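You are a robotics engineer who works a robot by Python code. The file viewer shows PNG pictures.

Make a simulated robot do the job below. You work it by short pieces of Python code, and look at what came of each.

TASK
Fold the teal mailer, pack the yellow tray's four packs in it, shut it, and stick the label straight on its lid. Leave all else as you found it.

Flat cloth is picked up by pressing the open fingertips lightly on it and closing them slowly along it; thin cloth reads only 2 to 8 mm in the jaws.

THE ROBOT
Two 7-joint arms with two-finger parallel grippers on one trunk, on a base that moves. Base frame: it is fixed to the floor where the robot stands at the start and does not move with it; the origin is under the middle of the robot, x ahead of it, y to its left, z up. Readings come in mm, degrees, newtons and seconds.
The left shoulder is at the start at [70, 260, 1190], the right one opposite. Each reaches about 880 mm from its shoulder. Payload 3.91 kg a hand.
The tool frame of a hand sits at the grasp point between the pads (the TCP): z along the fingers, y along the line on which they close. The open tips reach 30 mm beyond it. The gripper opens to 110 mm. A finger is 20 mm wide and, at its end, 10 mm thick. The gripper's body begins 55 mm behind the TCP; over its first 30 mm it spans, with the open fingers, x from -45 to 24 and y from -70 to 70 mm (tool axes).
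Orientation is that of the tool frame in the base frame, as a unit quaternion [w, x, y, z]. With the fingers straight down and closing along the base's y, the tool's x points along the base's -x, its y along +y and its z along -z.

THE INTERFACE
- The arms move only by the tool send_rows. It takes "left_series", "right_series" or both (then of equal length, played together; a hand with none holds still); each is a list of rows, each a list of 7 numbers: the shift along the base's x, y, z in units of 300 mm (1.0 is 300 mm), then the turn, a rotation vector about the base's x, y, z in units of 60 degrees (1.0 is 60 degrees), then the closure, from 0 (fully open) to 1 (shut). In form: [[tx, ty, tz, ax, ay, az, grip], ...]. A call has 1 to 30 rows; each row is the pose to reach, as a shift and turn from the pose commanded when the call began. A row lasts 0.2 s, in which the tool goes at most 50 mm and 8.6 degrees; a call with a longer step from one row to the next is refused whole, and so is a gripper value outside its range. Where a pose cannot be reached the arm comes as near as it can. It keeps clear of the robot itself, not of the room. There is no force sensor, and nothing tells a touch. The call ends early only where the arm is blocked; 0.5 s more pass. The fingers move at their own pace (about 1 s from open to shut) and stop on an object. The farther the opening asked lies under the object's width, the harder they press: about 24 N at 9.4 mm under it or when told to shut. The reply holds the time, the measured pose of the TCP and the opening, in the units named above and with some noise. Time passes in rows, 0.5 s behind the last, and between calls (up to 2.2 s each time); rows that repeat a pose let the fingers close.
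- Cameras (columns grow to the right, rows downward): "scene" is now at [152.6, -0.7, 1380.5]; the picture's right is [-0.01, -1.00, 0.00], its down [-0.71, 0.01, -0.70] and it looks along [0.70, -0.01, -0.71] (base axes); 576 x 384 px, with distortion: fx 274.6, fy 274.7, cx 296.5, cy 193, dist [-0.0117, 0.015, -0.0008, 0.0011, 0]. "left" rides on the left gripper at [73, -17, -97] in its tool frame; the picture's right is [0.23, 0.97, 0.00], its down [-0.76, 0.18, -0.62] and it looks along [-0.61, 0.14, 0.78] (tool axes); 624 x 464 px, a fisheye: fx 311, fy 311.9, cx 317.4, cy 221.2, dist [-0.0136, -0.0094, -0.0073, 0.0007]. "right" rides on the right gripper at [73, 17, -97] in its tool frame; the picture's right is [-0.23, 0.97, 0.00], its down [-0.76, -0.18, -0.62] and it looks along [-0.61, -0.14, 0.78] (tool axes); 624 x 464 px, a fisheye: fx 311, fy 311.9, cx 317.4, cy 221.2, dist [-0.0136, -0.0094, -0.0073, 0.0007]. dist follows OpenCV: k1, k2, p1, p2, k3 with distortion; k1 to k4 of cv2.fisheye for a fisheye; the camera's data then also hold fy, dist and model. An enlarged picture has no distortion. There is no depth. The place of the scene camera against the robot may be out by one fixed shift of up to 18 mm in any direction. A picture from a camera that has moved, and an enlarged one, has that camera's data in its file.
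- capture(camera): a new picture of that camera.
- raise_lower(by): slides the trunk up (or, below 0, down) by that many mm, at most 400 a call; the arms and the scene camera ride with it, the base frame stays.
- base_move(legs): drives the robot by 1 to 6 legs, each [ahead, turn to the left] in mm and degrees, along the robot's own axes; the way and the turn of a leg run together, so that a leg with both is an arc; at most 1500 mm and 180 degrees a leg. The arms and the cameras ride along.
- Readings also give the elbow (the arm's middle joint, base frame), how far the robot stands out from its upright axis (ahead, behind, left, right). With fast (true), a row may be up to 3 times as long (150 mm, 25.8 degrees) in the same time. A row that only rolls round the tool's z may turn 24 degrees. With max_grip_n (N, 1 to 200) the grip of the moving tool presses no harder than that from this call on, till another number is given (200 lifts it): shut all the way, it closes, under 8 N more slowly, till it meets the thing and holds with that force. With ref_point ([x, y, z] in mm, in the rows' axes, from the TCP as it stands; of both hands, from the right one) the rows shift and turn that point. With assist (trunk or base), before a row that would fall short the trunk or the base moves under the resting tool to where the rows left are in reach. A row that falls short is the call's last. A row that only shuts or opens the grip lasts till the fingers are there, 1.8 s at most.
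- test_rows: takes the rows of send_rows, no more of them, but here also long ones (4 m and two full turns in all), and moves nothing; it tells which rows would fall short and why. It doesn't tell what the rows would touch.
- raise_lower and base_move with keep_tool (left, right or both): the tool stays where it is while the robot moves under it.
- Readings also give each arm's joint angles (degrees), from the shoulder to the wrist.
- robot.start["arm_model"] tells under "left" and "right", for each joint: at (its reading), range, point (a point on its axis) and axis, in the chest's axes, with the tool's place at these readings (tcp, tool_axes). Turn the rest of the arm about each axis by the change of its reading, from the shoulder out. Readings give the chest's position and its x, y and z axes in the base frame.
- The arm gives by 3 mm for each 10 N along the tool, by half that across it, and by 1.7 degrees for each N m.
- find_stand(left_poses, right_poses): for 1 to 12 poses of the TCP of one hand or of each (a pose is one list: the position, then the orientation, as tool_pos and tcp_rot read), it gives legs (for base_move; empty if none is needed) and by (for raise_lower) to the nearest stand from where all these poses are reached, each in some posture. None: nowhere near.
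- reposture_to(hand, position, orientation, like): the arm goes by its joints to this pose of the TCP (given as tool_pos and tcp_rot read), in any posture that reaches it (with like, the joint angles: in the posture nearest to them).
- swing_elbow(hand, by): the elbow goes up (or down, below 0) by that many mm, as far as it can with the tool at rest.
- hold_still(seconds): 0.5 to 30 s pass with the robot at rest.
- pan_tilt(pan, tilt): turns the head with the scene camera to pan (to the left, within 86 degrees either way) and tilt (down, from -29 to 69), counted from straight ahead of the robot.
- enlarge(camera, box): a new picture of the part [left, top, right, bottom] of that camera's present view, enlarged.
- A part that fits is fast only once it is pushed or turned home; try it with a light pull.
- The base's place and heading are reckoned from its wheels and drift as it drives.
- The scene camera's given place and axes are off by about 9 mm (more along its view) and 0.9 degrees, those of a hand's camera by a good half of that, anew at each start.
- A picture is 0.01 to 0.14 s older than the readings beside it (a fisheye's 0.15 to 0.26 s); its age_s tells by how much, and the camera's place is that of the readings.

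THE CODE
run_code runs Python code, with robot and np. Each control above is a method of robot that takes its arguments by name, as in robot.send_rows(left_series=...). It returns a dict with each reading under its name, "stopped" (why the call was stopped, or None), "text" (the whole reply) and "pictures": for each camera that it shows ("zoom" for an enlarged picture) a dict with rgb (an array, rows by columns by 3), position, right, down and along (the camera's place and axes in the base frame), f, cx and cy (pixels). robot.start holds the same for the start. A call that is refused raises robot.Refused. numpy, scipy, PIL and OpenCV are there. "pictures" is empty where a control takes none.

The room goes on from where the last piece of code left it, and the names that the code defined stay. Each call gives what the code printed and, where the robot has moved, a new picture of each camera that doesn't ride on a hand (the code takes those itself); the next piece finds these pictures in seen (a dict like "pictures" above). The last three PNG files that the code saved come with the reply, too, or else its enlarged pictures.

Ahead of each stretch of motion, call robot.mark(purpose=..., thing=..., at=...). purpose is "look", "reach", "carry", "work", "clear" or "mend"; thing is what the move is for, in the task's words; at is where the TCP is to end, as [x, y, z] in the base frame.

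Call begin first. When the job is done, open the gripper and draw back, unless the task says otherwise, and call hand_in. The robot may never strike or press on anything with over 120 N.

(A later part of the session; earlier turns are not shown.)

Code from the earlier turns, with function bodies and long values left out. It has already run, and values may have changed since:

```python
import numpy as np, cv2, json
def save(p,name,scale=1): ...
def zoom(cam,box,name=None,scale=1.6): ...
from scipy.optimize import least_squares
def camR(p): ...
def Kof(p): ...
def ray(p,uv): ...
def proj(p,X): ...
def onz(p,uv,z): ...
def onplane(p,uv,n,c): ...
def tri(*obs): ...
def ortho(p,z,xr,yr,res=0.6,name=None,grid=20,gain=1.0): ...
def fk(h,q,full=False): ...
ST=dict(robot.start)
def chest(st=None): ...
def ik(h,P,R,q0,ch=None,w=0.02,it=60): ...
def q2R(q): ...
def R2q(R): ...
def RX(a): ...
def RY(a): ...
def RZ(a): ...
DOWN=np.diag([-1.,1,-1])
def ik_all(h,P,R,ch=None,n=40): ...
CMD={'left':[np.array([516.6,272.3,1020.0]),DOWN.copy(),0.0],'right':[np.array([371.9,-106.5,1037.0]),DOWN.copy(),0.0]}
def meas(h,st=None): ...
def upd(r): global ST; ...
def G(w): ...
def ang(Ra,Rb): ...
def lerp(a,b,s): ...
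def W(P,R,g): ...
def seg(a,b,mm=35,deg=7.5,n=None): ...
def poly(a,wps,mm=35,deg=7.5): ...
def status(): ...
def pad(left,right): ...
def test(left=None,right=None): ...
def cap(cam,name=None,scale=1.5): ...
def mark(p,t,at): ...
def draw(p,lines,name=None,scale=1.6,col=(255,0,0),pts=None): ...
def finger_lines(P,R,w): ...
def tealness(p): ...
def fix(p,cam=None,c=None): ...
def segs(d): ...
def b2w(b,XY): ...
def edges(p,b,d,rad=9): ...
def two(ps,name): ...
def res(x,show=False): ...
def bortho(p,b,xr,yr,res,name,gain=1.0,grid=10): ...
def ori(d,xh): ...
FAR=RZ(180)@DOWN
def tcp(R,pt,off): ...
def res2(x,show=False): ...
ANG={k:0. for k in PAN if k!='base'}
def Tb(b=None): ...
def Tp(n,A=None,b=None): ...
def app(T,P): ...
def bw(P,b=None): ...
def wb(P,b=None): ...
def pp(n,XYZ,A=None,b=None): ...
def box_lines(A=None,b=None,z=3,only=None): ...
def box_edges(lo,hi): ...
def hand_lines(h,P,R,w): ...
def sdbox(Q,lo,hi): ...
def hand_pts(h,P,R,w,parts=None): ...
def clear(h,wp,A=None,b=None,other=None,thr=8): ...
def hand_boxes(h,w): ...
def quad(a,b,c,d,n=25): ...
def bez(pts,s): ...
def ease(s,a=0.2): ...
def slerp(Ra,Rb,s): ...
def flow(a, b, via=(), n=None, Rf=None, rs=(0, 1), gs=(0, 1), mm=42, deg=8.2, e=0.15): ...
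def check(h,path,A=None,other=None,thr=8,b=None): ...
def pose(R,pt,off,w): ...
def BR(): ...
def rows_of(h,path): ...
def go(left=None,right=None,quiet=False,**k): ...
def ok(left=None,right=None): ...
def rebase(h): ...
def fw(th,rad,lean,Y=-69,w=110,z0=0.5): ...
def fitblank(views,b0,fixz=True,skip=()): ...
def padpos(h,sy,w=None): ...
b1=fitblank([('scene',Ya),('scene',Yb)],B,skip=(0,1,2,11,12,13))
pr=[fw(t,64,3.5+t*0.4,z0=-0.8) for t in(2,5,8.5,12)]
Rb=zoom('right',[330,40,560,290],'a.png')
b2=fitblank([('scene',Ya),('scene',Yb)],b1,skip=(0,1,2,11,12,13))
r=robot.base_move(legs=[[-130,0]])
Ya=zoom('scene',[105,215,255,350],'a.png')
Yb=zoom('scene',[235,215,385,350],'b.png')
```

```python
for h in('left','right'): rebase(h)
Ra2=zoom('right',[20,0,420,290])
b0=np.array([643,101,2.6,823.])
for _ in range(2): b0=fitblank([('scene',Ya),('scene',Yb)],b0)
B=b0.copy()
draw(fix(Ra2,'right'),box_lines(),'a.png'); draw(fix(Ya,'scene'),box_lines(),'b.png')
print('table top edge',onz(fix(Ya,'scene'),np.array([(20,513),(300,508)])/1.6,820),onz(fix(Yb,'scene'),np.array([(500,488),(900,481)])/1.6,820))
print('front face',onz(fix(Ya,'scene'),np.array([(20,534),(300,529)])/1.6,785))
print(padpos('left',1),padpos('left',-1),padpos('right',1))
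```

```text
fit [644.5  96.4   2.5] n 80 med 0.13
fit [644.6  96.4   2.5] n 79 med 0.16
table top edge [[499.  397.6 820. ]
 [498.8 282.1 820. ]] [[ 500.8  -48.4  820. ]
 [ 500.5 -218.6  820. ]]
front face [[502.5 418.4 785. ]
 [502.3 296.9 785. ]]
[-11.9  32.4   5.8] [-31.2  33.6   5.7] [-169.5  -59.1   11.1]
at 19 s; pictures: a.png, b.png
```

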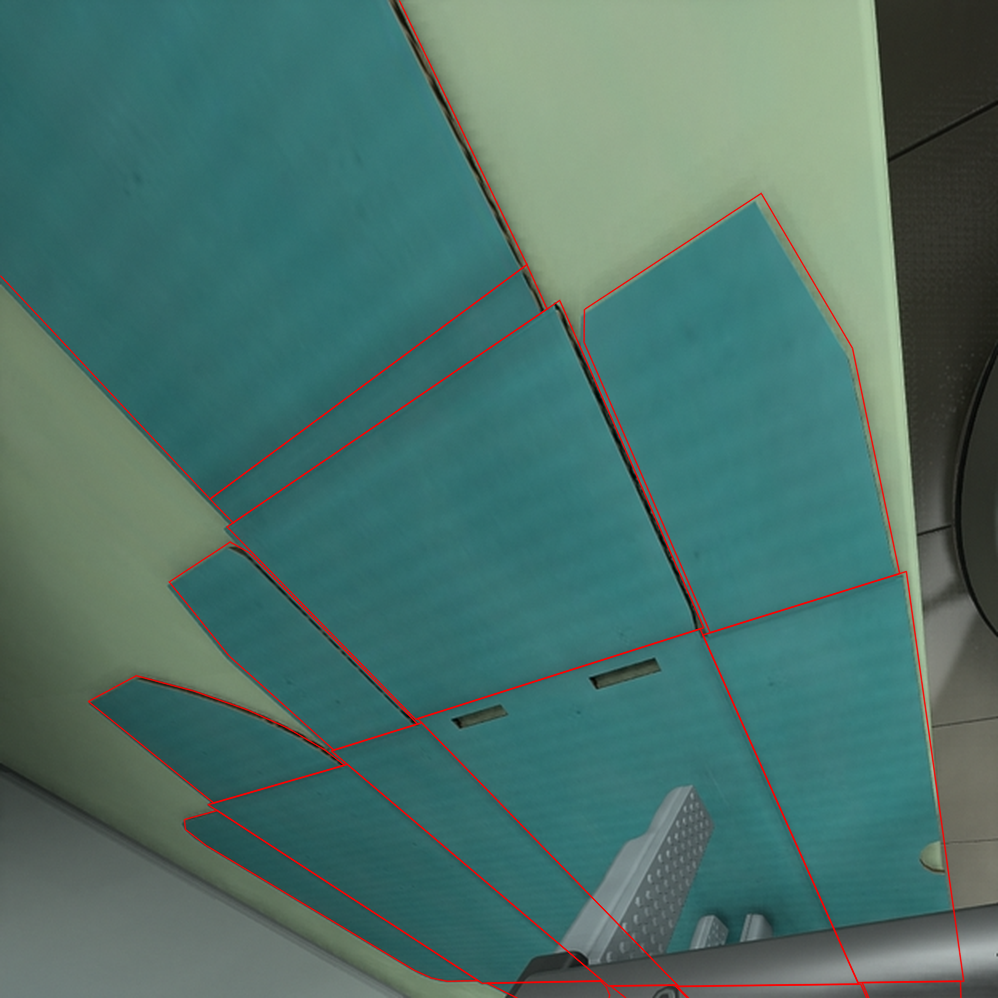

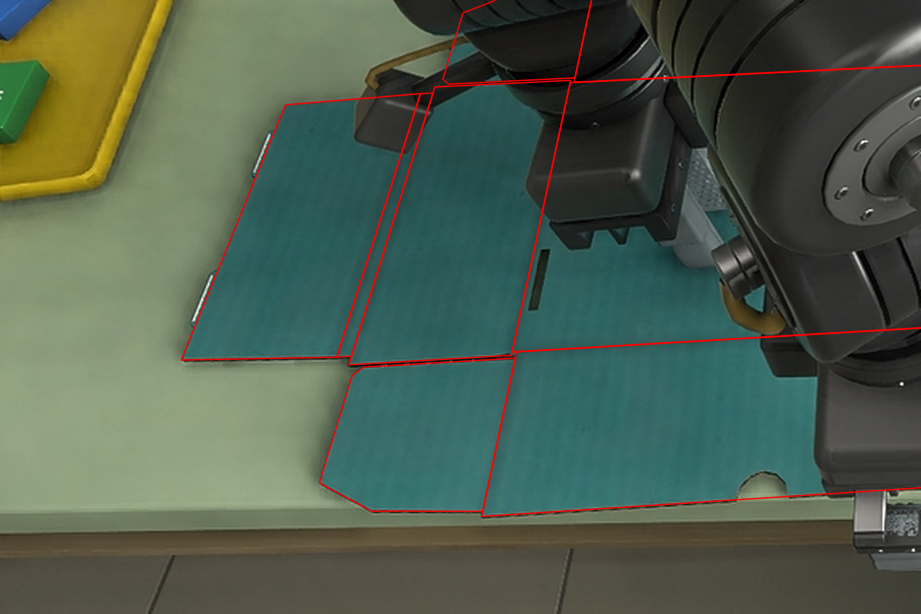

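```python
Rh=RZ(1.5)@RX(-10)@RZ(-90)@DOWN
h0=pose(Rh,bw((36,25,-1.5)),(10,0,30),20); h1=W(h0[0]+[-52,0,0],Rh,h0[2])
a=CMD['left']
pl=flow(a,W(h0[0]+[0,0,5],Rh,h0[2]),via=[a[0]+[5,0,16],h0[0]+[0,0,22]],n=4)+[h0,h0]+seg(h0,h1,n=5)
Rl=RZ(2.5)@RY(-45)@RZ(90)@DOWN
t=pose(Rl,(458,14,806),(0,55,30),110)
pr=flow(CMD['right'],t,via=[CMD['right'][0]+[-35,-8,10]],n=len(pl))
check('left',pl,other=pr); check('right',pr,other=pl)
if ok(pl,pr):
    mark('work','teal mailer: draw its front wall over the table edge',h1[0])
    go(pl,pr)
    Ya=zoom('scene',[105,215,255,365]); Yb=zoom('scene',[235,215,385,365])
    b0=B+[-25,0,0,0]
    for _ in range(2): b0=fitblank([('scene',Ya),('scene',Yb)],b0)
    draw(fix(Ya,'scene'),box_lines(b=b0),'a.png'); Ra=cap('right'); draw(fix(Ra,'right'),box_lines(b=b0),'b.png')
```

```text
left near: {'tip-/base': (-4.1, 4), 'tip+/base': (-4.0, 7), 'tip+/table': (-1.5, 4), 'tip-/table': (-1.5, 4)}
right near: {}
right hand would fall short: row 7, 8, 9, 10, 11 (row 7: joint 2, 5 at its end (1 is at the shoulder); short by 9.0 mm and 5.0 degrees; the last pose is in reach with the trunk moved by 100.0 mm; with assist the robot looks for a place from which the rows are in reach)
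at 19 s; pictures: scene
```

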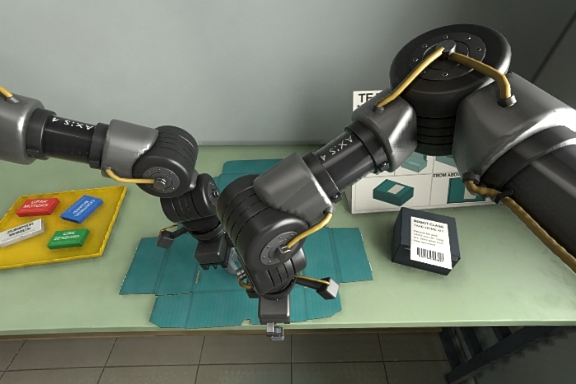

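```python
def fwall(b,al,be,Y,s=16,thmax=120,w=110,step=12):
    # finger under the front wall's edge, then carrying it over; returns poses by wall angle
    out=[]
    for th in [-8,0]+list(np.arange(step,thmax+0.1,step)):
        t=np.radians(th); u=np.array([-np.cos(t),0,np.sin(t)]); nout=np.array([-np.sin(t),0,-np.cos(t)]); C=np.array([-75.5,Y,1.5])
        d=np.array([np.sin(np.radians(al)),0,-np.cos(np.radians(al))])
        tip=C+70.8*u+1.5*nout+s*d if th<90-al else C+(70.8-s)*u+1.5*nout
        out.append(pose(RZ(b[2])@RY(-al)@RX(be)@RZ(90)@DOWN,bw(tip,b),(0,w/2,30),w))
    return out
bp=B+[-25,0,0,0]
for al,be in[(45,25),(45,35),(40,20),(35,15),(35,25),(30,10)]:
    f=fwall(bp,al,be,-78); print(al,be,end=': '); test(right=[lerp(CMD['right'],f[0],0.5)]+f)
```

```text
45 25: right hand would fall short: row 2, 3, 4, 5, 6, 7 (row 2: joint 2, 5 at its end (1 is at the shoulder); short by 7.0 mm and 8.0 degrees; another posture of the arm reaches the last pose; with assist the robot looks for a place from which the rows are in reach)
45 35: right hand would fall short: row 2, 3 (row 2: the arm can't take that pose from this posture; short by 5.0 mm and 7.0 degrees; another posture of the arm reaches the last pose; with assist the robot looks for a place from which the rows are in reach)
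40 20: right hand would fall short: row 3, 4, 5 (row 3: joint 2, 5 at its end (1 is at the shoulder); short by 8.0 mm and 2.0 degrees; another posture of the arm reaches the last pose; with assist the robot looks for a place from which the rows are in reach)
35 15: every row is in reach
35 25: every row is in reach
30 10: every row is in reach
at 19 s; pictures: scene
```

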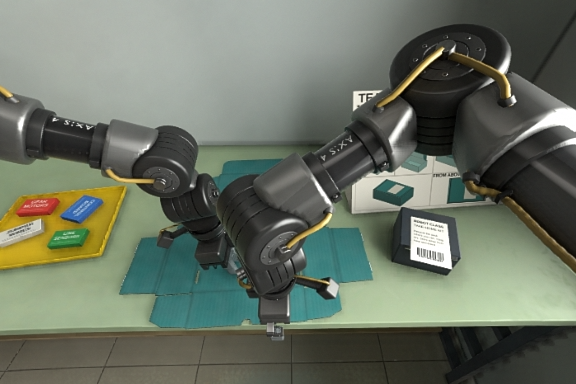

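```python
Rl=RZ(2.5)@RY(-35)@RX(20)@RZ(90)@DOWN
t=pose(Rl,(470,14,798),(0,55,30),110)
pr=flow(CMD['right'],t,via=[CMD['right'][0]+[-30,-8,8]],n=len(pl))
check('right',pr,other=pl,b=bp)
if ok(pl,pr):
    mark('work','teal mailer: draw its front wall over the table edge',h1[0])
    go(pl,pr)
    Ya=zoom('scene',[105,215,255,365]); Yb=zoom('scene',[235,215,385,365])
    b0=B+[-25,0,0,0]
    for _ in range(2): b0=fitblank([('scene',Ya),('scene',Yb)],b0)
    draw(fix(Ya,'scene'),box_lines(b=b0),'a.png'); Ra=cap('right'); draw(fix(Ra,'right'),box_lines(b=b0),'b.png')
```

```text
right near: {'tip+/front': (5.4, 1)}
every row is in reach
left P [627.8 118.1 854.6] err [ 0.2 -0.2  4.8] rot err [ 0.  -0.3 -0.1] w 18.8 q [98, 20, -119, 108, -53, 0, 86]
right P [497.8   4.6 853.9] err [-1.5 -0.4  1.3] rot err [ 0.1 -0.  -0. ] w 110.0 q [97, -23, -132, 136, -81, -60, 160]
chest [144.7, 2.0, 1185.9] t 22.1
fit [618.7  94.6   3.2] n 58 med 0.17
fit [618.6  94.6   3.2] n 59 med 0.2
at 22 s; pictures: scene, a.png, b.png
```

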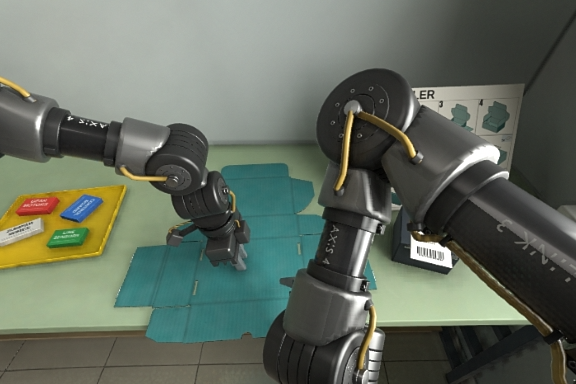

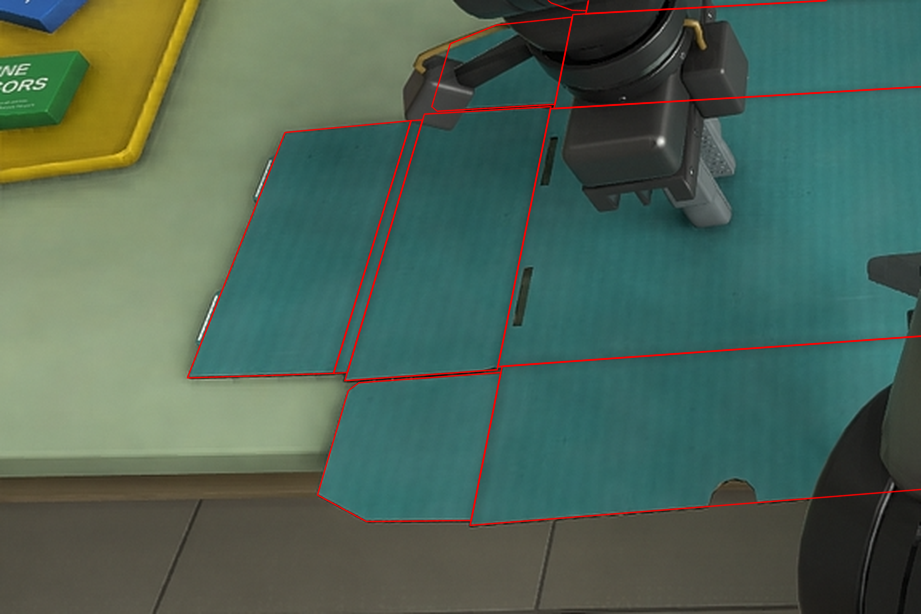

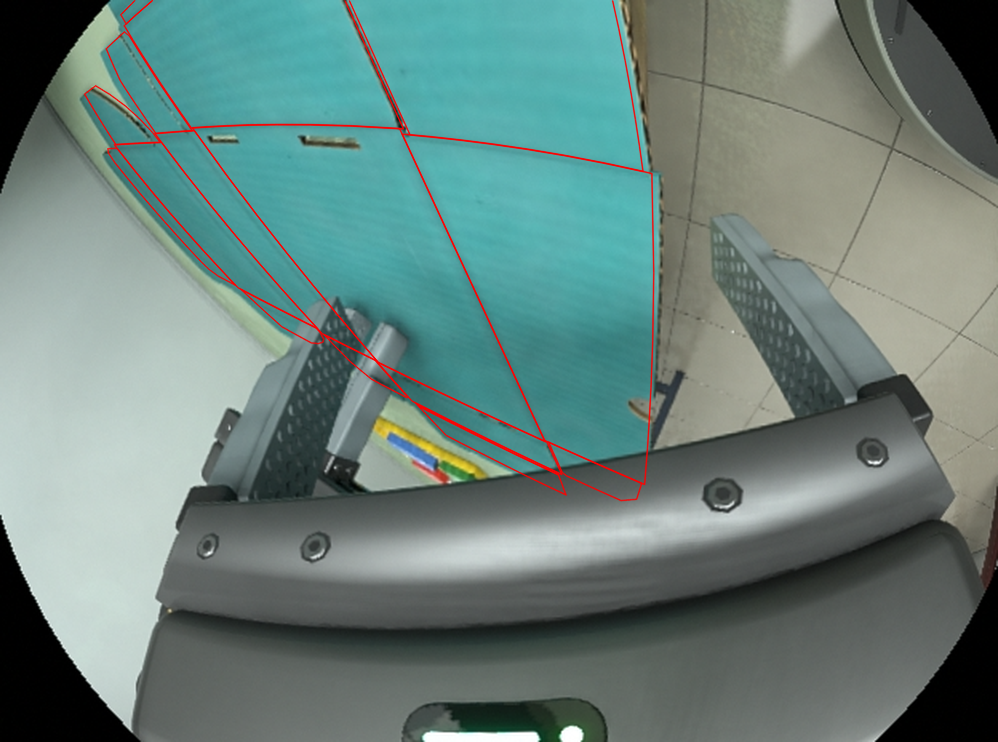

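```python
B=b0.copy(); rebase('right')
f=fwall(B,35,20,-76,s=19,step=10)
pr=f[:8]
check('right',pr[:2],other=CMD['left']); print([round(wb(w[0]+w[1]@np.array([0,55,30]))[0],1) for w in f], 'tip x',(f[1][0]+f[1][1]@np.array([0,55,30])))
if ok(right=f):
    mark('work','teal mailer: fold the front wall up',f[-1][0])
    go(right=pr)
    A=dict(ANG,front=60); Ra=cap('right'); draw(fix(Ra,'right'),box_lines(A,only=['front','base','feR','feL']),'a.png')
    La=cap('left'); draw(fix(La,'left'),box_lines(A,only=['front','base','feR','feL']),'b.png')
```

```text
right near: {'tip+/front': (-0.6, 1), 'fin+/front': (3.3, 1)}
[np.float64(-134.5), np.float64(-135.4), np.float64(-134.6), np.float64(-131.6), np.float64(-126.7), np.float64(-119.8), np.float64(-111.3), np.float64(-102.7), np.float64(-94.6), np.float64(-86.0), np.float64(-77.0), np.float64(-68.0), np.float64(-59.2), np.float64(-50.9)] tip x [487.6  11.2 804.4]
every row is in reach
left P [628.1 117.8 855. ] err [ 0.5 -0.5  5.2] rot err [ 0.  -0.3 -0.1] w 18.8 q [98, 21, -119, 108, -53, 0, 86]
right P [549.3   2.7 918.9] err [-0.4 -1.7 -1.3] rot err [-0.4  0.1  0.3] w 110.0 q [102, -3, -116, 135, -70, -48, 128]
chest [144.1, 0.7, 1185.9] t 24.0
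at 24 s; pictures: scene, a.png, b.png
```

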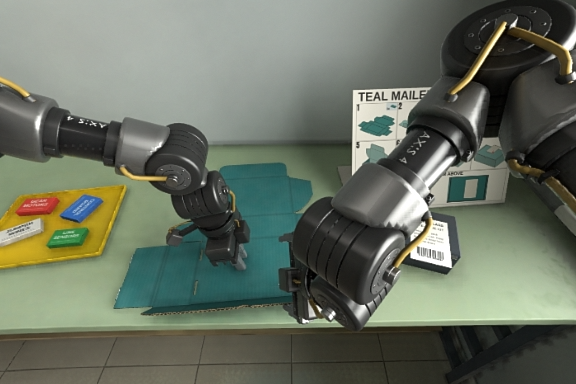

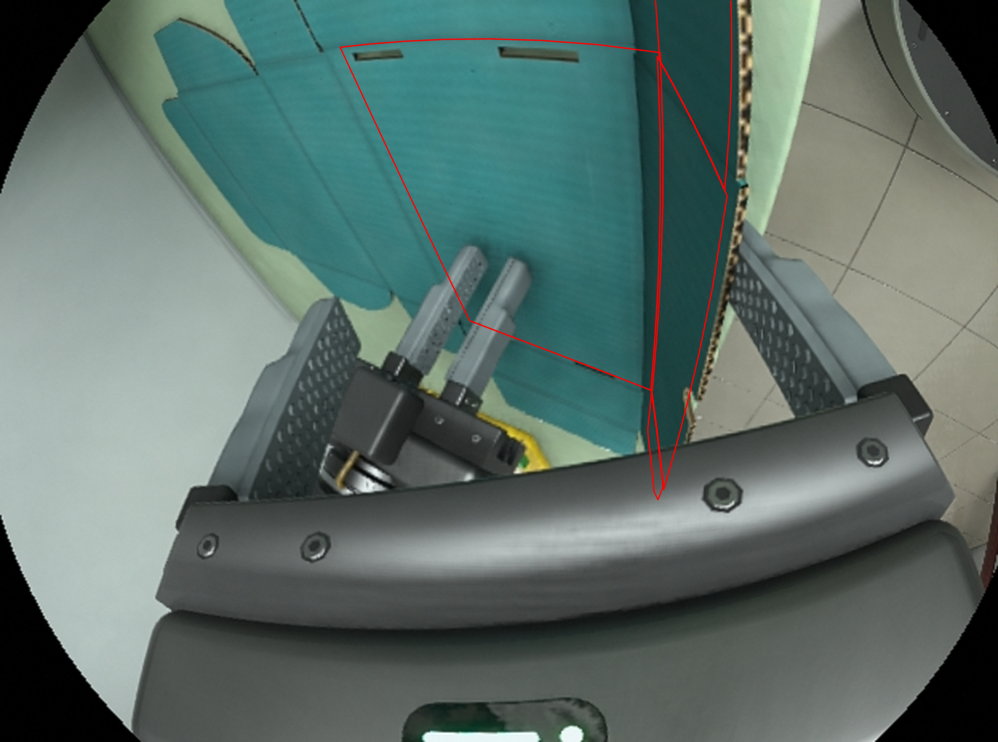

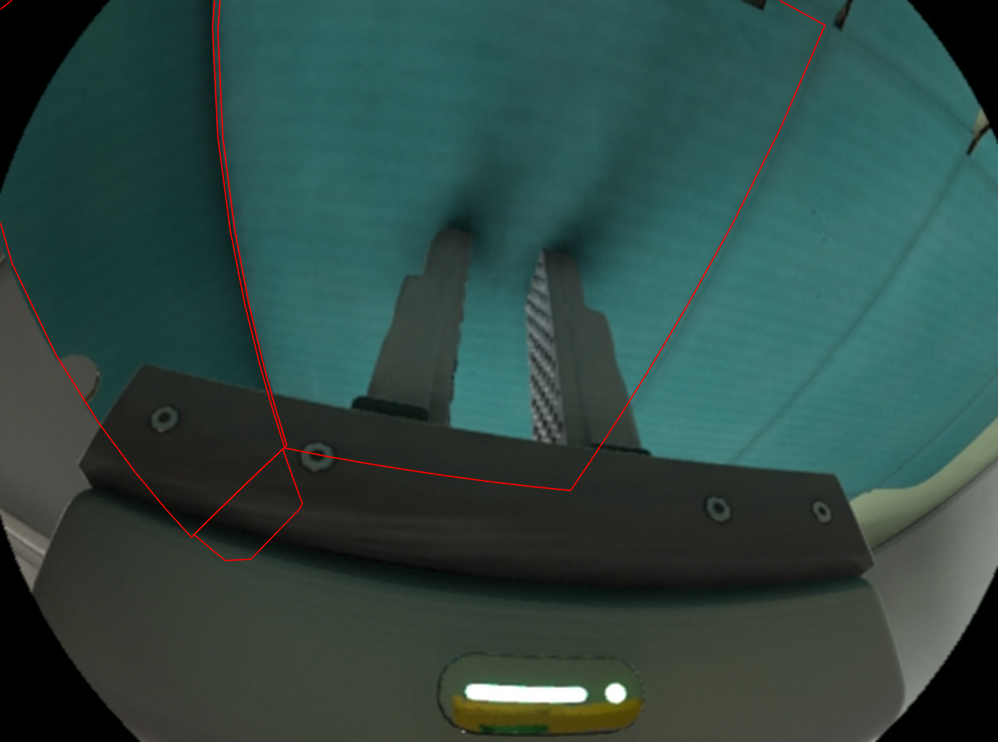

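```python
Ya=zoom('scene',[105,215,255,365]); Y4=zoom('scene',[200,155,330,250])
b0=fitblank([('scene',Ya),('scene',Y4)],B,skip=(0,1,2,11,12,13)); B=b0.copy()
f=fwall(B,35,20,-76,s=19,step=10)
go(right=f[8:]+[f[-1]])
Yw1=zoom('scene',[120,255,300,345]); R120=cap('right'); A=dict(ANG,front=120)
draw(fix(R120,'right'),box_lines(A,only=['front','base','feR','feL']),'a.png')
go(right=[f[-2],f[-3],f[-4],f[-5],f[-6]])
Yw2=zoom('scene',[120,255,300,345]); Rw=cap('right'); A=dict(ANG,front=90)
draw(fix(Rw,'right'),box_lines(A,only=['front','base','feR','feL']),'b.png'); draw(fix(Yw2,'scene'),box_lines(A),'c.png');
```

```text
fit [619.8  94.3   4. ] n 54 med 0.13
left P [627.7 118.6 854.6] err [0.1 0.3 4.8] rot err [ 0.  -0.5 -0.2] w 18.9 q [98, 20, -119, 107, -53, 0, 86]
right P [601.6   5.1 921.7] err [-2.2 -1.7 -0. ] rot err [-0.   0.5  0.3] w 110.0 q [98, 8, -112, 126, -59, -44, 101]
chest [144.2, 0.7, 1191.7] t 25.8
left P [627.7 118.6 854.6] err [0.1 0.3 4.8] rot err [-0.1 -0.4 -0.2] w 18.9 q [98, 20, -119, 107, -53, 0, 86]
right P [561.2   2.5 924.1] err [ 1.  -1.2 -0.2] rot err [ 0.   0.1 -0. ] w 110.0 q [101, 1, -114, 133, -67, -48, 119]
chest [144.7, 0.8, 1191.7] t 27.4
at 27 s; pictures: scene, a.png, b.png, c.png
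```

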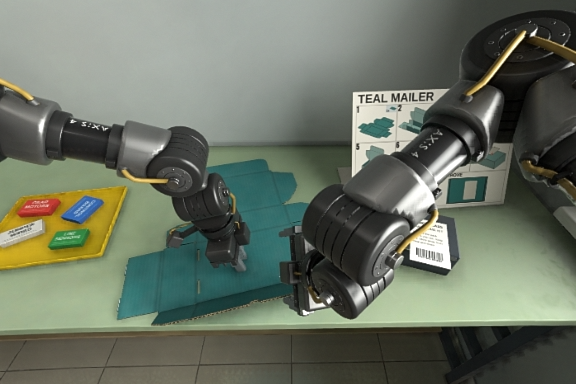

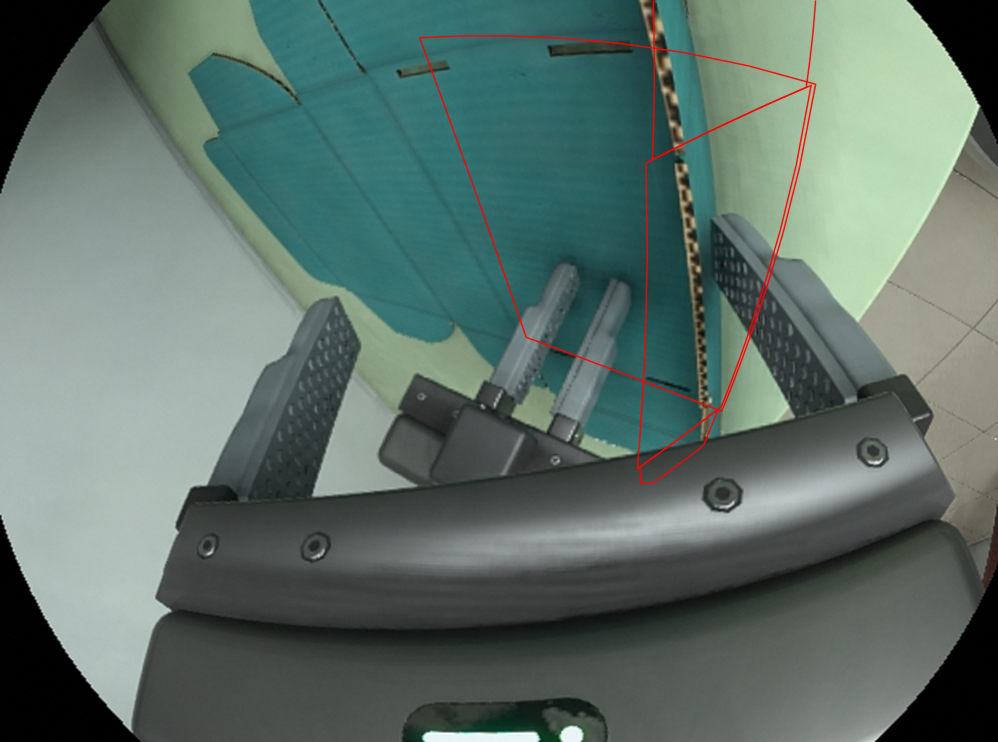

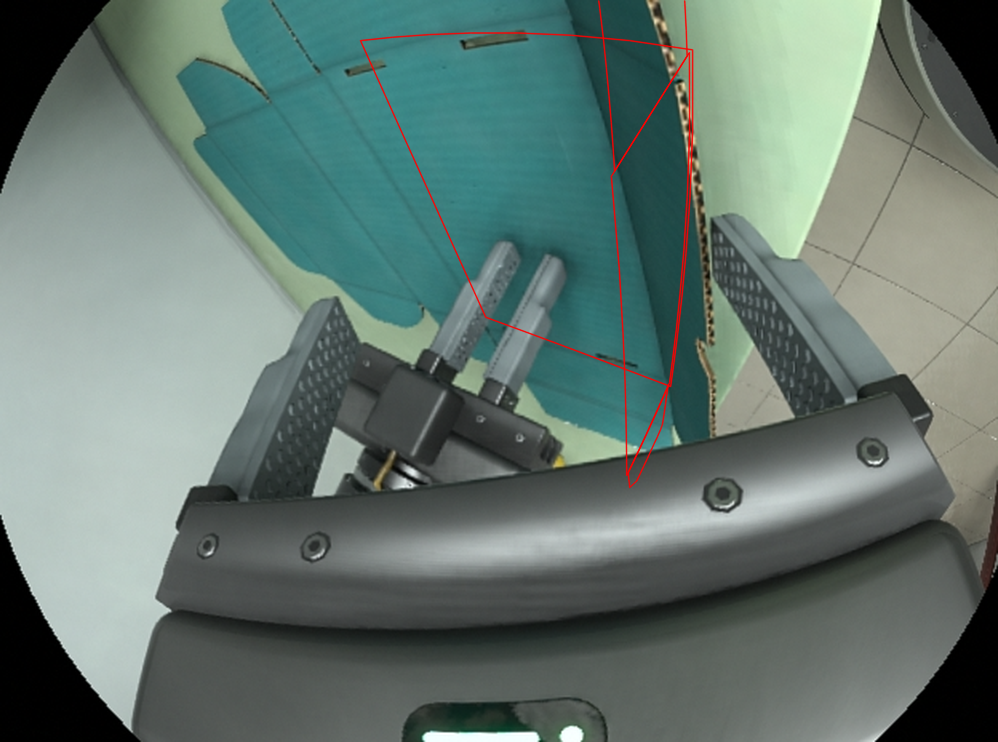

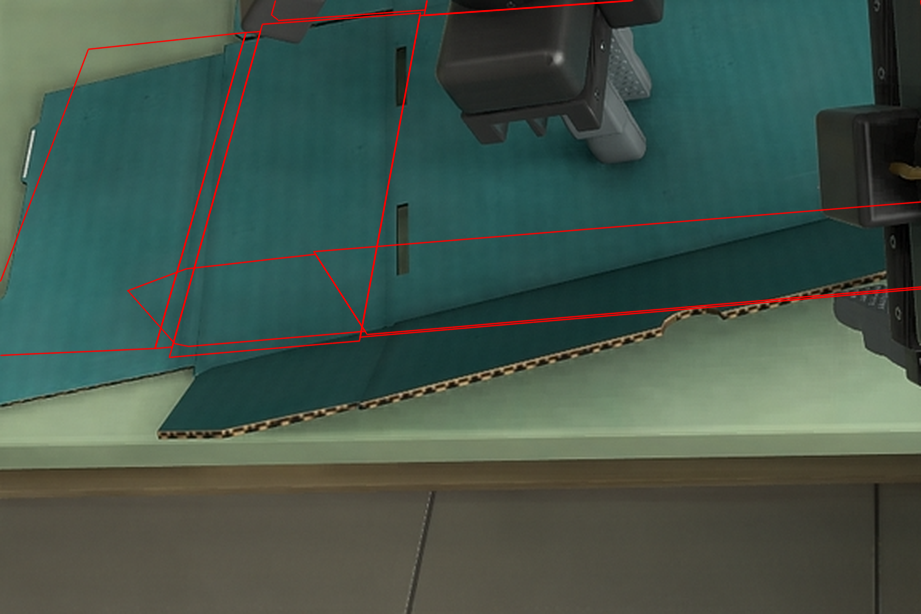

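```python
def fitpts(obs,free,b0=None,A0=None,fb=True,show=True):
    b0=B if b0 is None else b0; A0=dict(ANG if A0 is None else A0)
    def un(v):
        b=np.r_[v[:3],b0[3]] if fb else b0; A=dict(A0); A.update(zip(free,v[3:] if fb else v)); return b,A
    def f(v):
        b,A=un(v); return np.concatenate([np.cross(pp(n,X,A,b)-p['position'],ray(p,uv)[0]) for p,n,X,uv in obs])
    s=least_squares(f,np.r_[b0[:3] if fb else [],[A0[k] for k in free]],loss='soft_l1'); b,A=un(s.x)
    if show: print('b',np.round(b,1),{k:round(float(A[k]),1) for k in free},'res',np.linalg.norm(s.fun.reshape(-1,3),axis=1).round(1))
    return b,A
y2=fix(Yw2,'scene'); k=1.6
b0,A=fitpts([(y2,'inL',(70,265,3),np.array((44,94))/k),(y2,'outL',(-77,189,3),np.array((194,369))/k),(y2,'outL',(77,189,3),np.array((225,46))/k),(y2,'base',(56,113.5,3),np.array((397,47))/k),(y2,'base',(-56,113.5,3),np.array((397,275))/k),(y2,'front',(-146.3,115,3),np.array((362,404))/k),(y2,'feL',(-128.5,186,3),np.array((159,432))/k)],['front'],A0=dict(ANG,front=55))
Ya=zoom('scene',[105,215,255,365]); Y4=zoom('scene',[190,150,330,250])
b0=fitblank([('scene',Ya),('scene',Y4)],b0,skip=(0,1,2,11,12,13)); B=b0.copy(); ANG['front']=A['front']
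draw(fix(Yw1,'scene'),box_lines(dict(ANG,front=85)),'a.png'); draw(y2,box_lines(),'b.png')
Rz=zoom('right',[380,20,520,230]); draw(fix(Rz,'right'),box_lines(only=['front','feR'])+box_lines(z=0,only=['front'])+finger_lines(*meas('right'),110),'c.png')
print(clear('right',W(*meas('right'),0)), padpos('right',1),padpos('left',1),padpos('left',-1))
```

```text
b [642.4  99.5  13.7 823. ] {'front': 43.1} res [0.1 2.  0.9 0.7 0.4 0.6 0.4]
fit [641.4  99.7  13.4] n 57 med 0.12
{'tip+/front': -1.1} [-127.5  -60.9   49.5] [-0.6 14.5  5.1] [-19.1  18.4   5. ]
at 27 s; pictures: a.png, b.png, c.png
```

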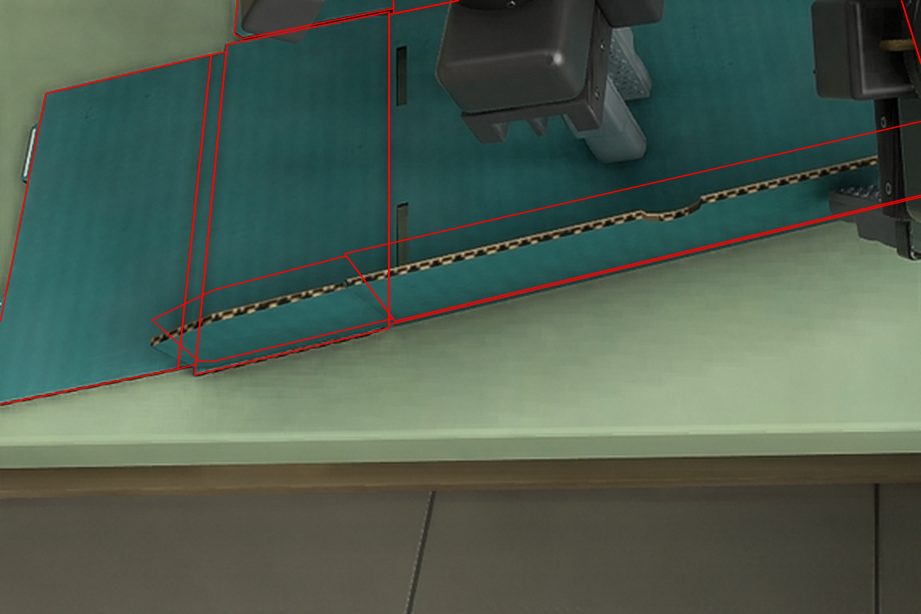

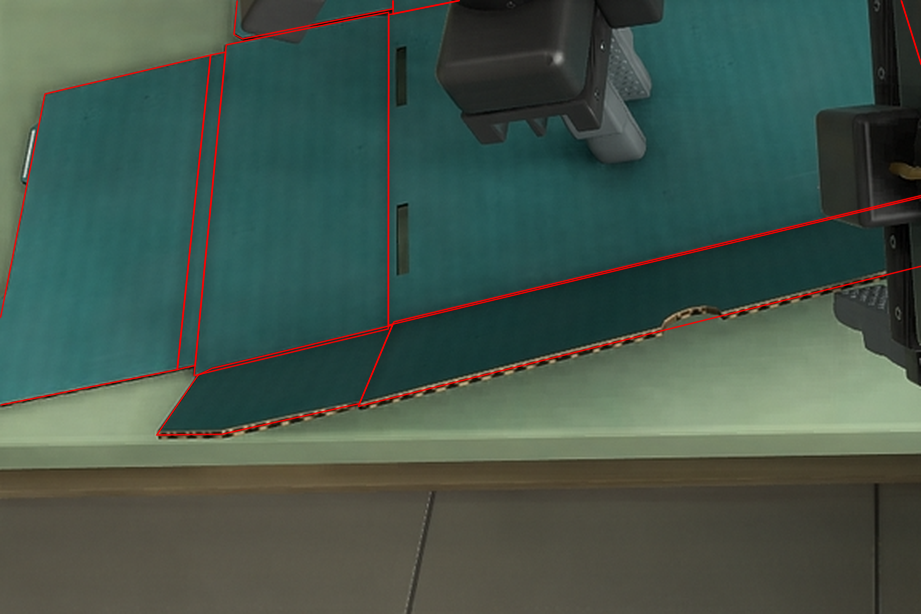

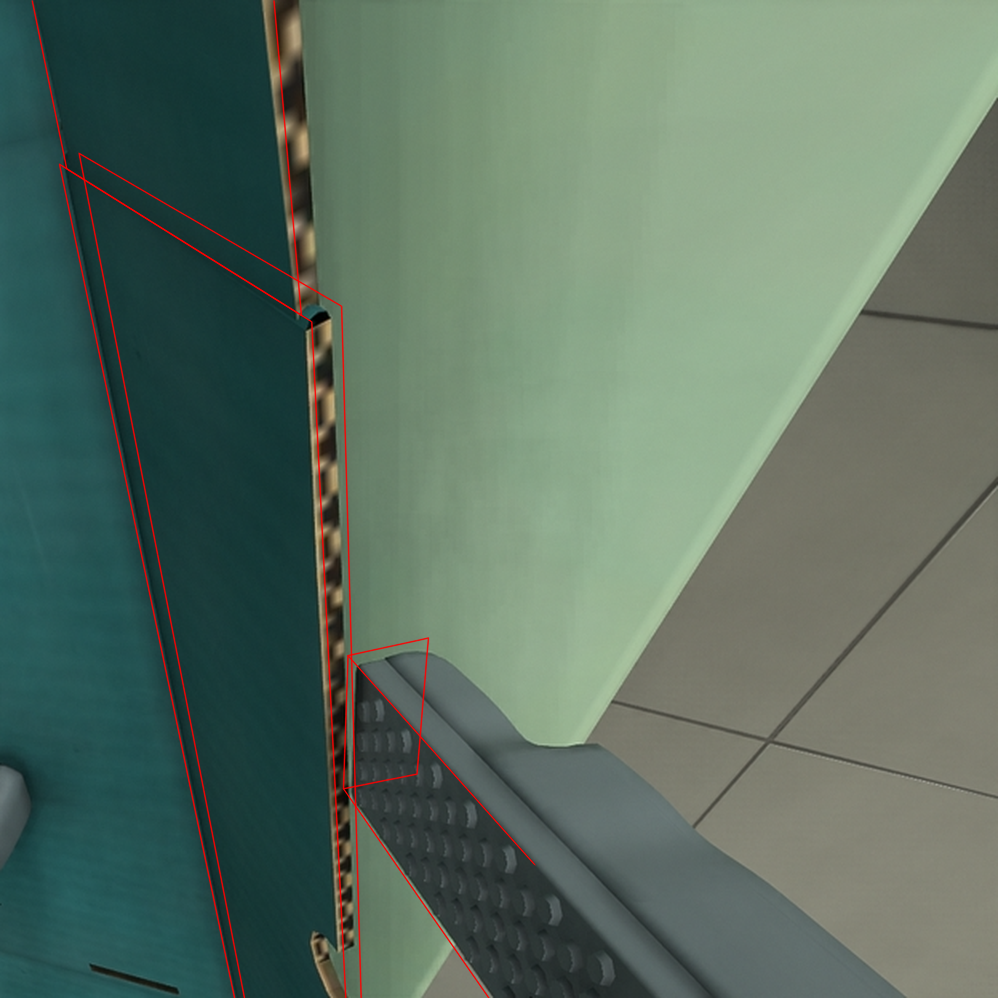

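```python
def pinchF(th,b,Y=-45,r=28,be=10,w=0):
    t=np.radians(th); tip=np.array([-75.5-r*np.cos(t),Y,1.5+r*np.sin(t)])
    return pose(RZ(b[2])@RY(th-90)@RX(be)@RZ(90)@DOWN,bw(tip,b),(0,0,30),w)
rebase('right')
p0=pinchF(70,B,w=84)
pr=flow(CMD['right'],p0,via=[CMD['right'][0]+[-14,0,-8]],n=6,gs=(0.3,1))
check('right',pr,other=CMD['left'],thr=6)
ths=list(np.arange(77,126.1,7)); f=[pinchF(t,B) for t in ths]
# left hand leaves for the wing's side
Rw0=RX(-35)@RZ(-130)@DOWN
tl=pose(Rw0,(720,330,900),(0,0,30),0)
pl=flow(CMD['left'],tl,via=[CMD['left'][0]+[0,30,70]],rs=(0.15,1),n=9)
check('right',f,A=[dict(ANG,front=t) for t in ths],other=pl[1:],thr=10); check('left',pl,A=dict(ANG,front=70))
test(right=pr+f+[pinchF(135,B),pinchF(140,B)]); test(left=pl);
```

```text
right near: {'tip+/front': (4.1, 0)}
right near: {'tip+/front': (-1.5, 0), 'fin+/front': (-1.5, 0), 'tip-/front': (-1.5, 0), 'fin-/front': (-1.5, 0)}
left near: {'tip-/base': (2.3, 0), 'tip+/base': (2.5, 0), 'tip+/table': (5.1, 0), 'tip-/table': (5.1, 0)}
right hand would fall short: row 15, 16 (row 15: joint 2, 3 at its end (1 is at the shoulder); short by 5.0 mm and 4.0 degrees; the last pose is in reach with the trunk moved by -150.0 mm; with assist the robot looks for a place from which the rows are in reach)
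every row is in reach
at 27 s; pictures: scene
```

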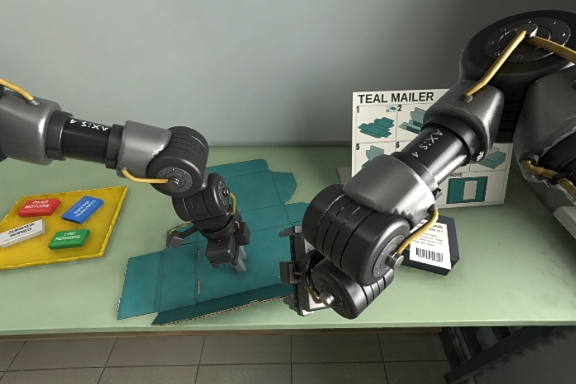

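```python
mark('reach','teal mailer: pinch the front wall',p0[0])
pc=pinchF(70,B,w=0)
go(right=pr+[pc]); Rz=cap('right','a.png')
```

```text
left P [627.3 118.6 854.6] err [-0.3  0.3  4.8] rot err [-0.1 -0.4 -0.2] w 18.7 q [98, 20, -119, 107, -53, 0, 86]
right P [559.3  29.1 876.9] err [-1.2  0.4  1.3] rot err [-0.1 -0.1 -0. ] w 2.9 q [96, -1, -112, 118, -62, -26, 101]
chest [143.8, 1.9, 1190.9] t 30.2
at 30 s; pictures: scene, a.png
```

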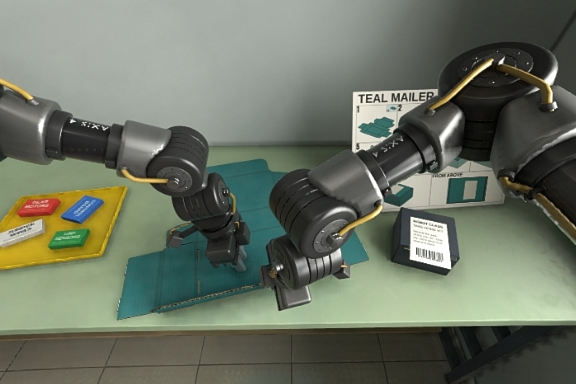

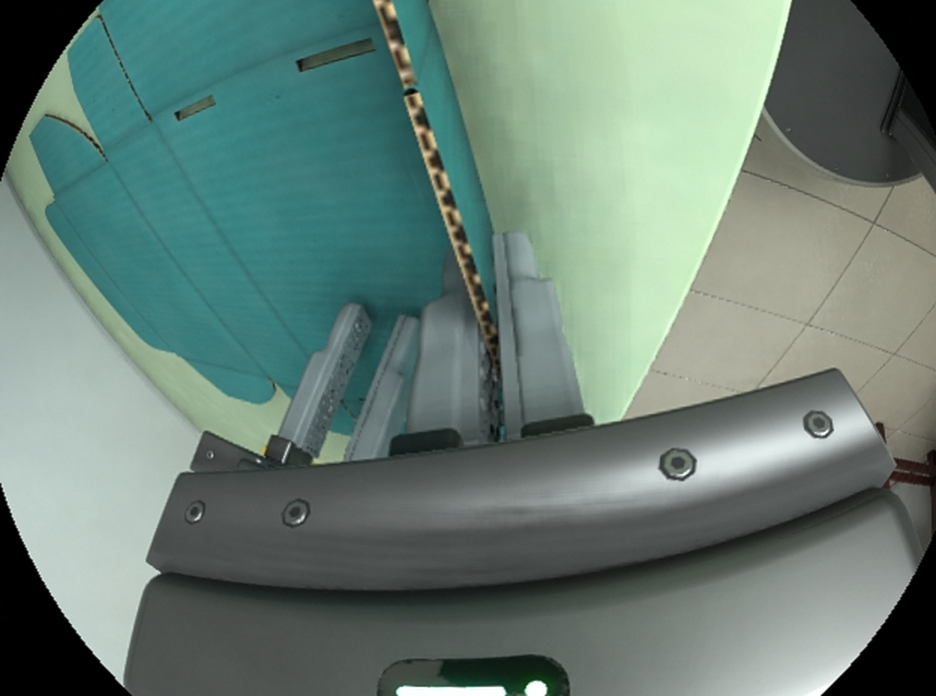

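```python
ANG['front']=70
def fork(pt,al=65,psi=20,th=0,w=90):
    # left hand as a fork round the left wing; pt = edge of the lower pad
    return pose(RZ(psi)@RY(-th)@RX(-al)@FAR,pt,(0,-w/2,30),w)
tl=fork((812,305,850))
pl=flow(CMD['left'],tl,via=[CMD['left'][0]+[0,25,75],tl[0]+[-20,0,25]],rs=(0.1,1),gs=(0.3,0.9))
ths=[70,70,74,81,88,95,102,109,116,122,126,126]; f=[pinchF(t,B) for t in ths]
print(len(pl)); check('left',pl,other=f); check('right',f,A=[dict(ANG,front=t) for t in ths],other=pl)
if ok(pl,f):
    mark('work','teal mailer: crease the front wall',f[-1][0])
    go(pl,f); Yw1=zoom('scene',[105,215,305,350]); draw(fix(Yw1,'scene'),box_lines(dict(ANG,front=126)),'a.png'); La=cap('left'); draw(fix(La,'left'),box_lines(dict(ANG,front=126)),'b.png')
```

```text
13
left near: {'tip-/base': (0.6, 0), 'tip+/base': (0.8, 0), 'tip+/table': (3.6, 0), 'tip-/table': (3.6, 0)}
right near: {'tip+/front': (-1.5, 0), 'fin+/front': (-1.5, 0), 'tip-/front': (-1.5, 0), 'fin-/front': (-1.5, 0)}
every row is in reach
left P [807.7 312.2 905. ] err [-1.5 -0.5  1.5] rot err [-0.1 -0.2  0.1] w 90.4 q [82, 49, -115, 67, 1, 46, -18]
right P [612.8  43.  868.7] err [0.3 1.9 0.6] rot err [ 0.2 -0.1  0.3] w 2.9 q [93, -21, -134, 49, -68, 67, 57]
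chest [145.0, 1.5, 1186.8] t 33.4
at 33 s; pictures: scene, a.png, b.png
```

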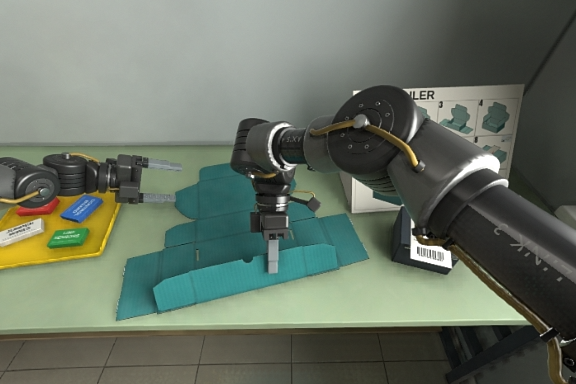

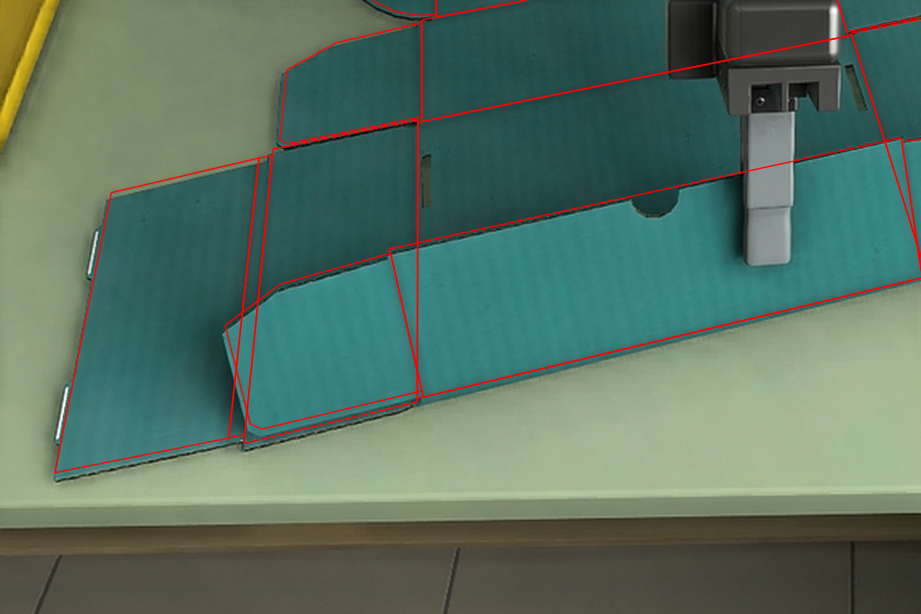

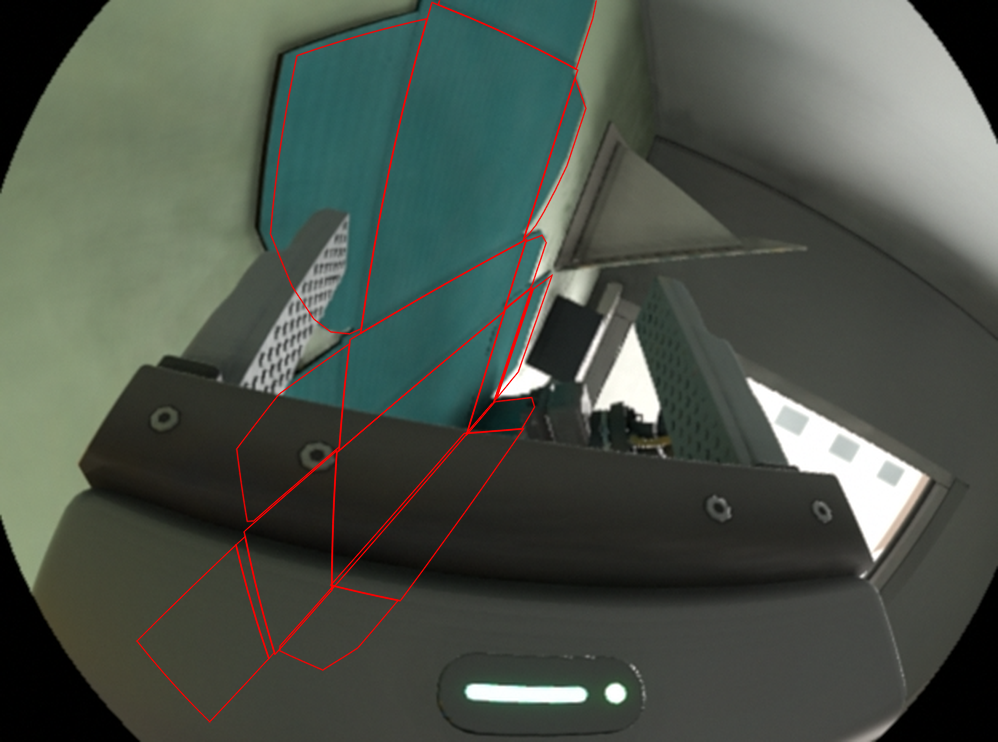

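```python
Bn=np.array([597,100,0,823.]); Bo=B.copy()
ths=[120,113,106,100,96,94,92,90,86,80,74]; ss=[0,0.05,0.15,0.3,0.5,0.7,0.85,0.96,1,1,1]
f=[pinchF(t,Bo+(Bn-Bo)*s) for t,s in zip(ths,ss)]
if ok(right=f):
    mark('carry','teal mailer: square it and tip its lid off the table',f[-1][0])
    go(right=f); B=Bn.copy()
    Yw1=zoom('scene',[105,160,385,350]); draw(fix(Yw1,'scene'),box_lines(dict(ANG,front=74)),'a.png'); La=cap('left'); draw(fix(La,'left'),box_lines(only=['lid','wingL','tuck']),'b.png')
    Ra=cap('right'); draw(fix(Ra,'right'),box_lines(dict(ANG,front=74)),'c.png')
```

```text
every row is in reach
left P [807.3 312.5 905.2] err [-1.9 -0.2  1.7] rot err [-0.1 -0.1  0.2] w 90.4 q [82, 49, -115, 67, 1, 46, -18]
right P [504.8  52.8 879. ] err [-0.8  3.   2.2] rot err [ 0.1 -0.7  0.2] w 2.9 q [97, -12, -110, 121, -72, -24, 130]
chest [144.1, 1.8, 1186.4] t 35.9
at 36 s; pictures: scene, a.png, b.png, c.png
```

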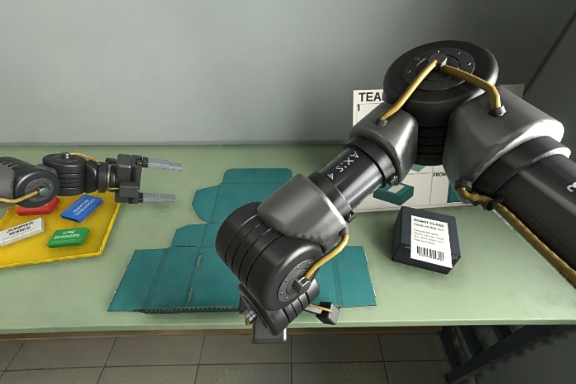

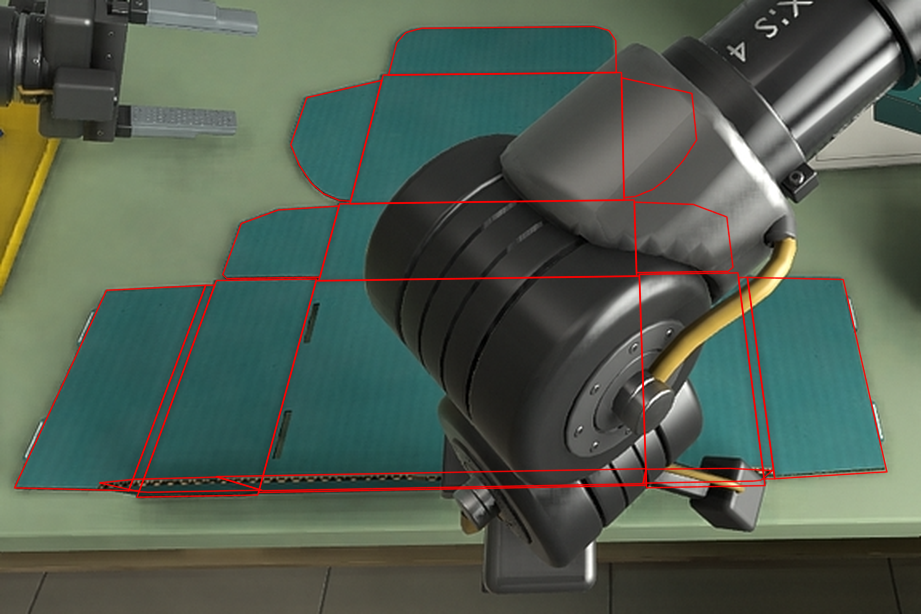

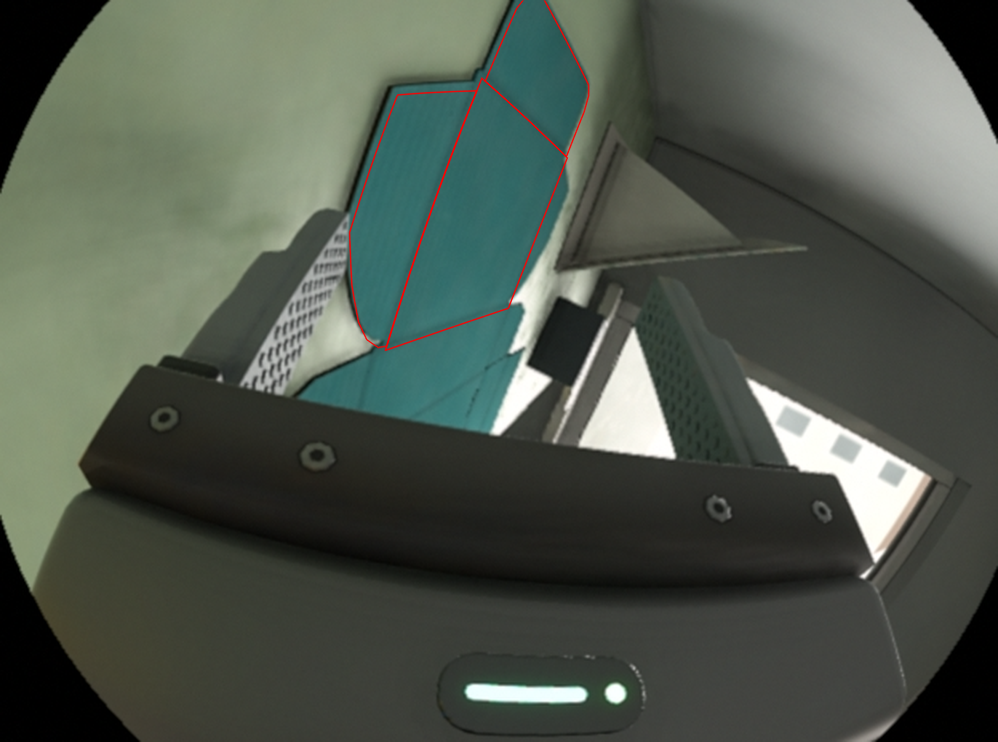

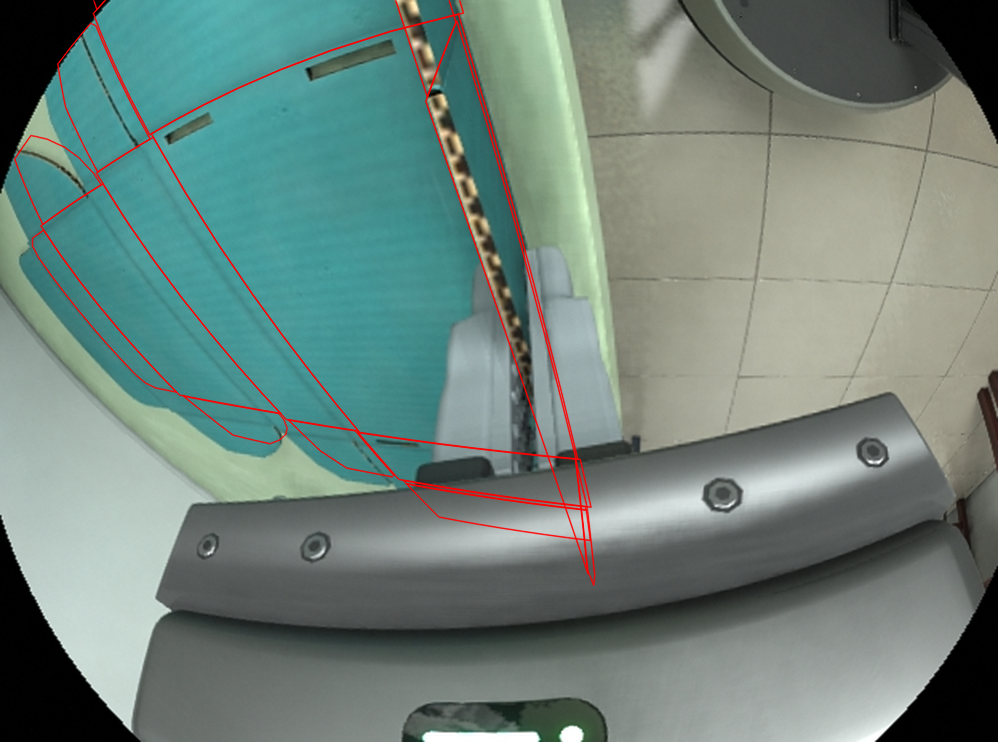

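```python
f=[pinchF(t,B) for t in(67,60)]
if ok(right=f):
    go(right=f)
    Yw1=zoom('scene',[105,150,385,350]); draw(fix(Yw1,'scene'),box_lines(dict(ANG,front=60)),'a.png'); La=cap('left'); draw(fix(La,'left'),box_lines(only=['lid','wingL','tuck']),'b.png')
    Ra=cap('right'); draw(fix(Ra,'right'),box_lines(dict(ANG,front=60)),'c.png')
```

```text
every row is in reach
left P [808.  311.7 904.8] err [-1.2 -1.   1.3] rot err [-0.1 -0.1  0.2] w 90.4 q [82, 49, -115, 67, 1, 46, -18]
right P [492.2  50.4 871.7] err [-0.5  0.6  0.4] rot err [0.1 0.5 0.1] w 2.9 q [98, -24, -115, 126, -84, -35, 151]
chest [144.9, 1.6, 1186.9] t 36.8
at 37 s; pictures: scene, a.png, b.png, c.png
```

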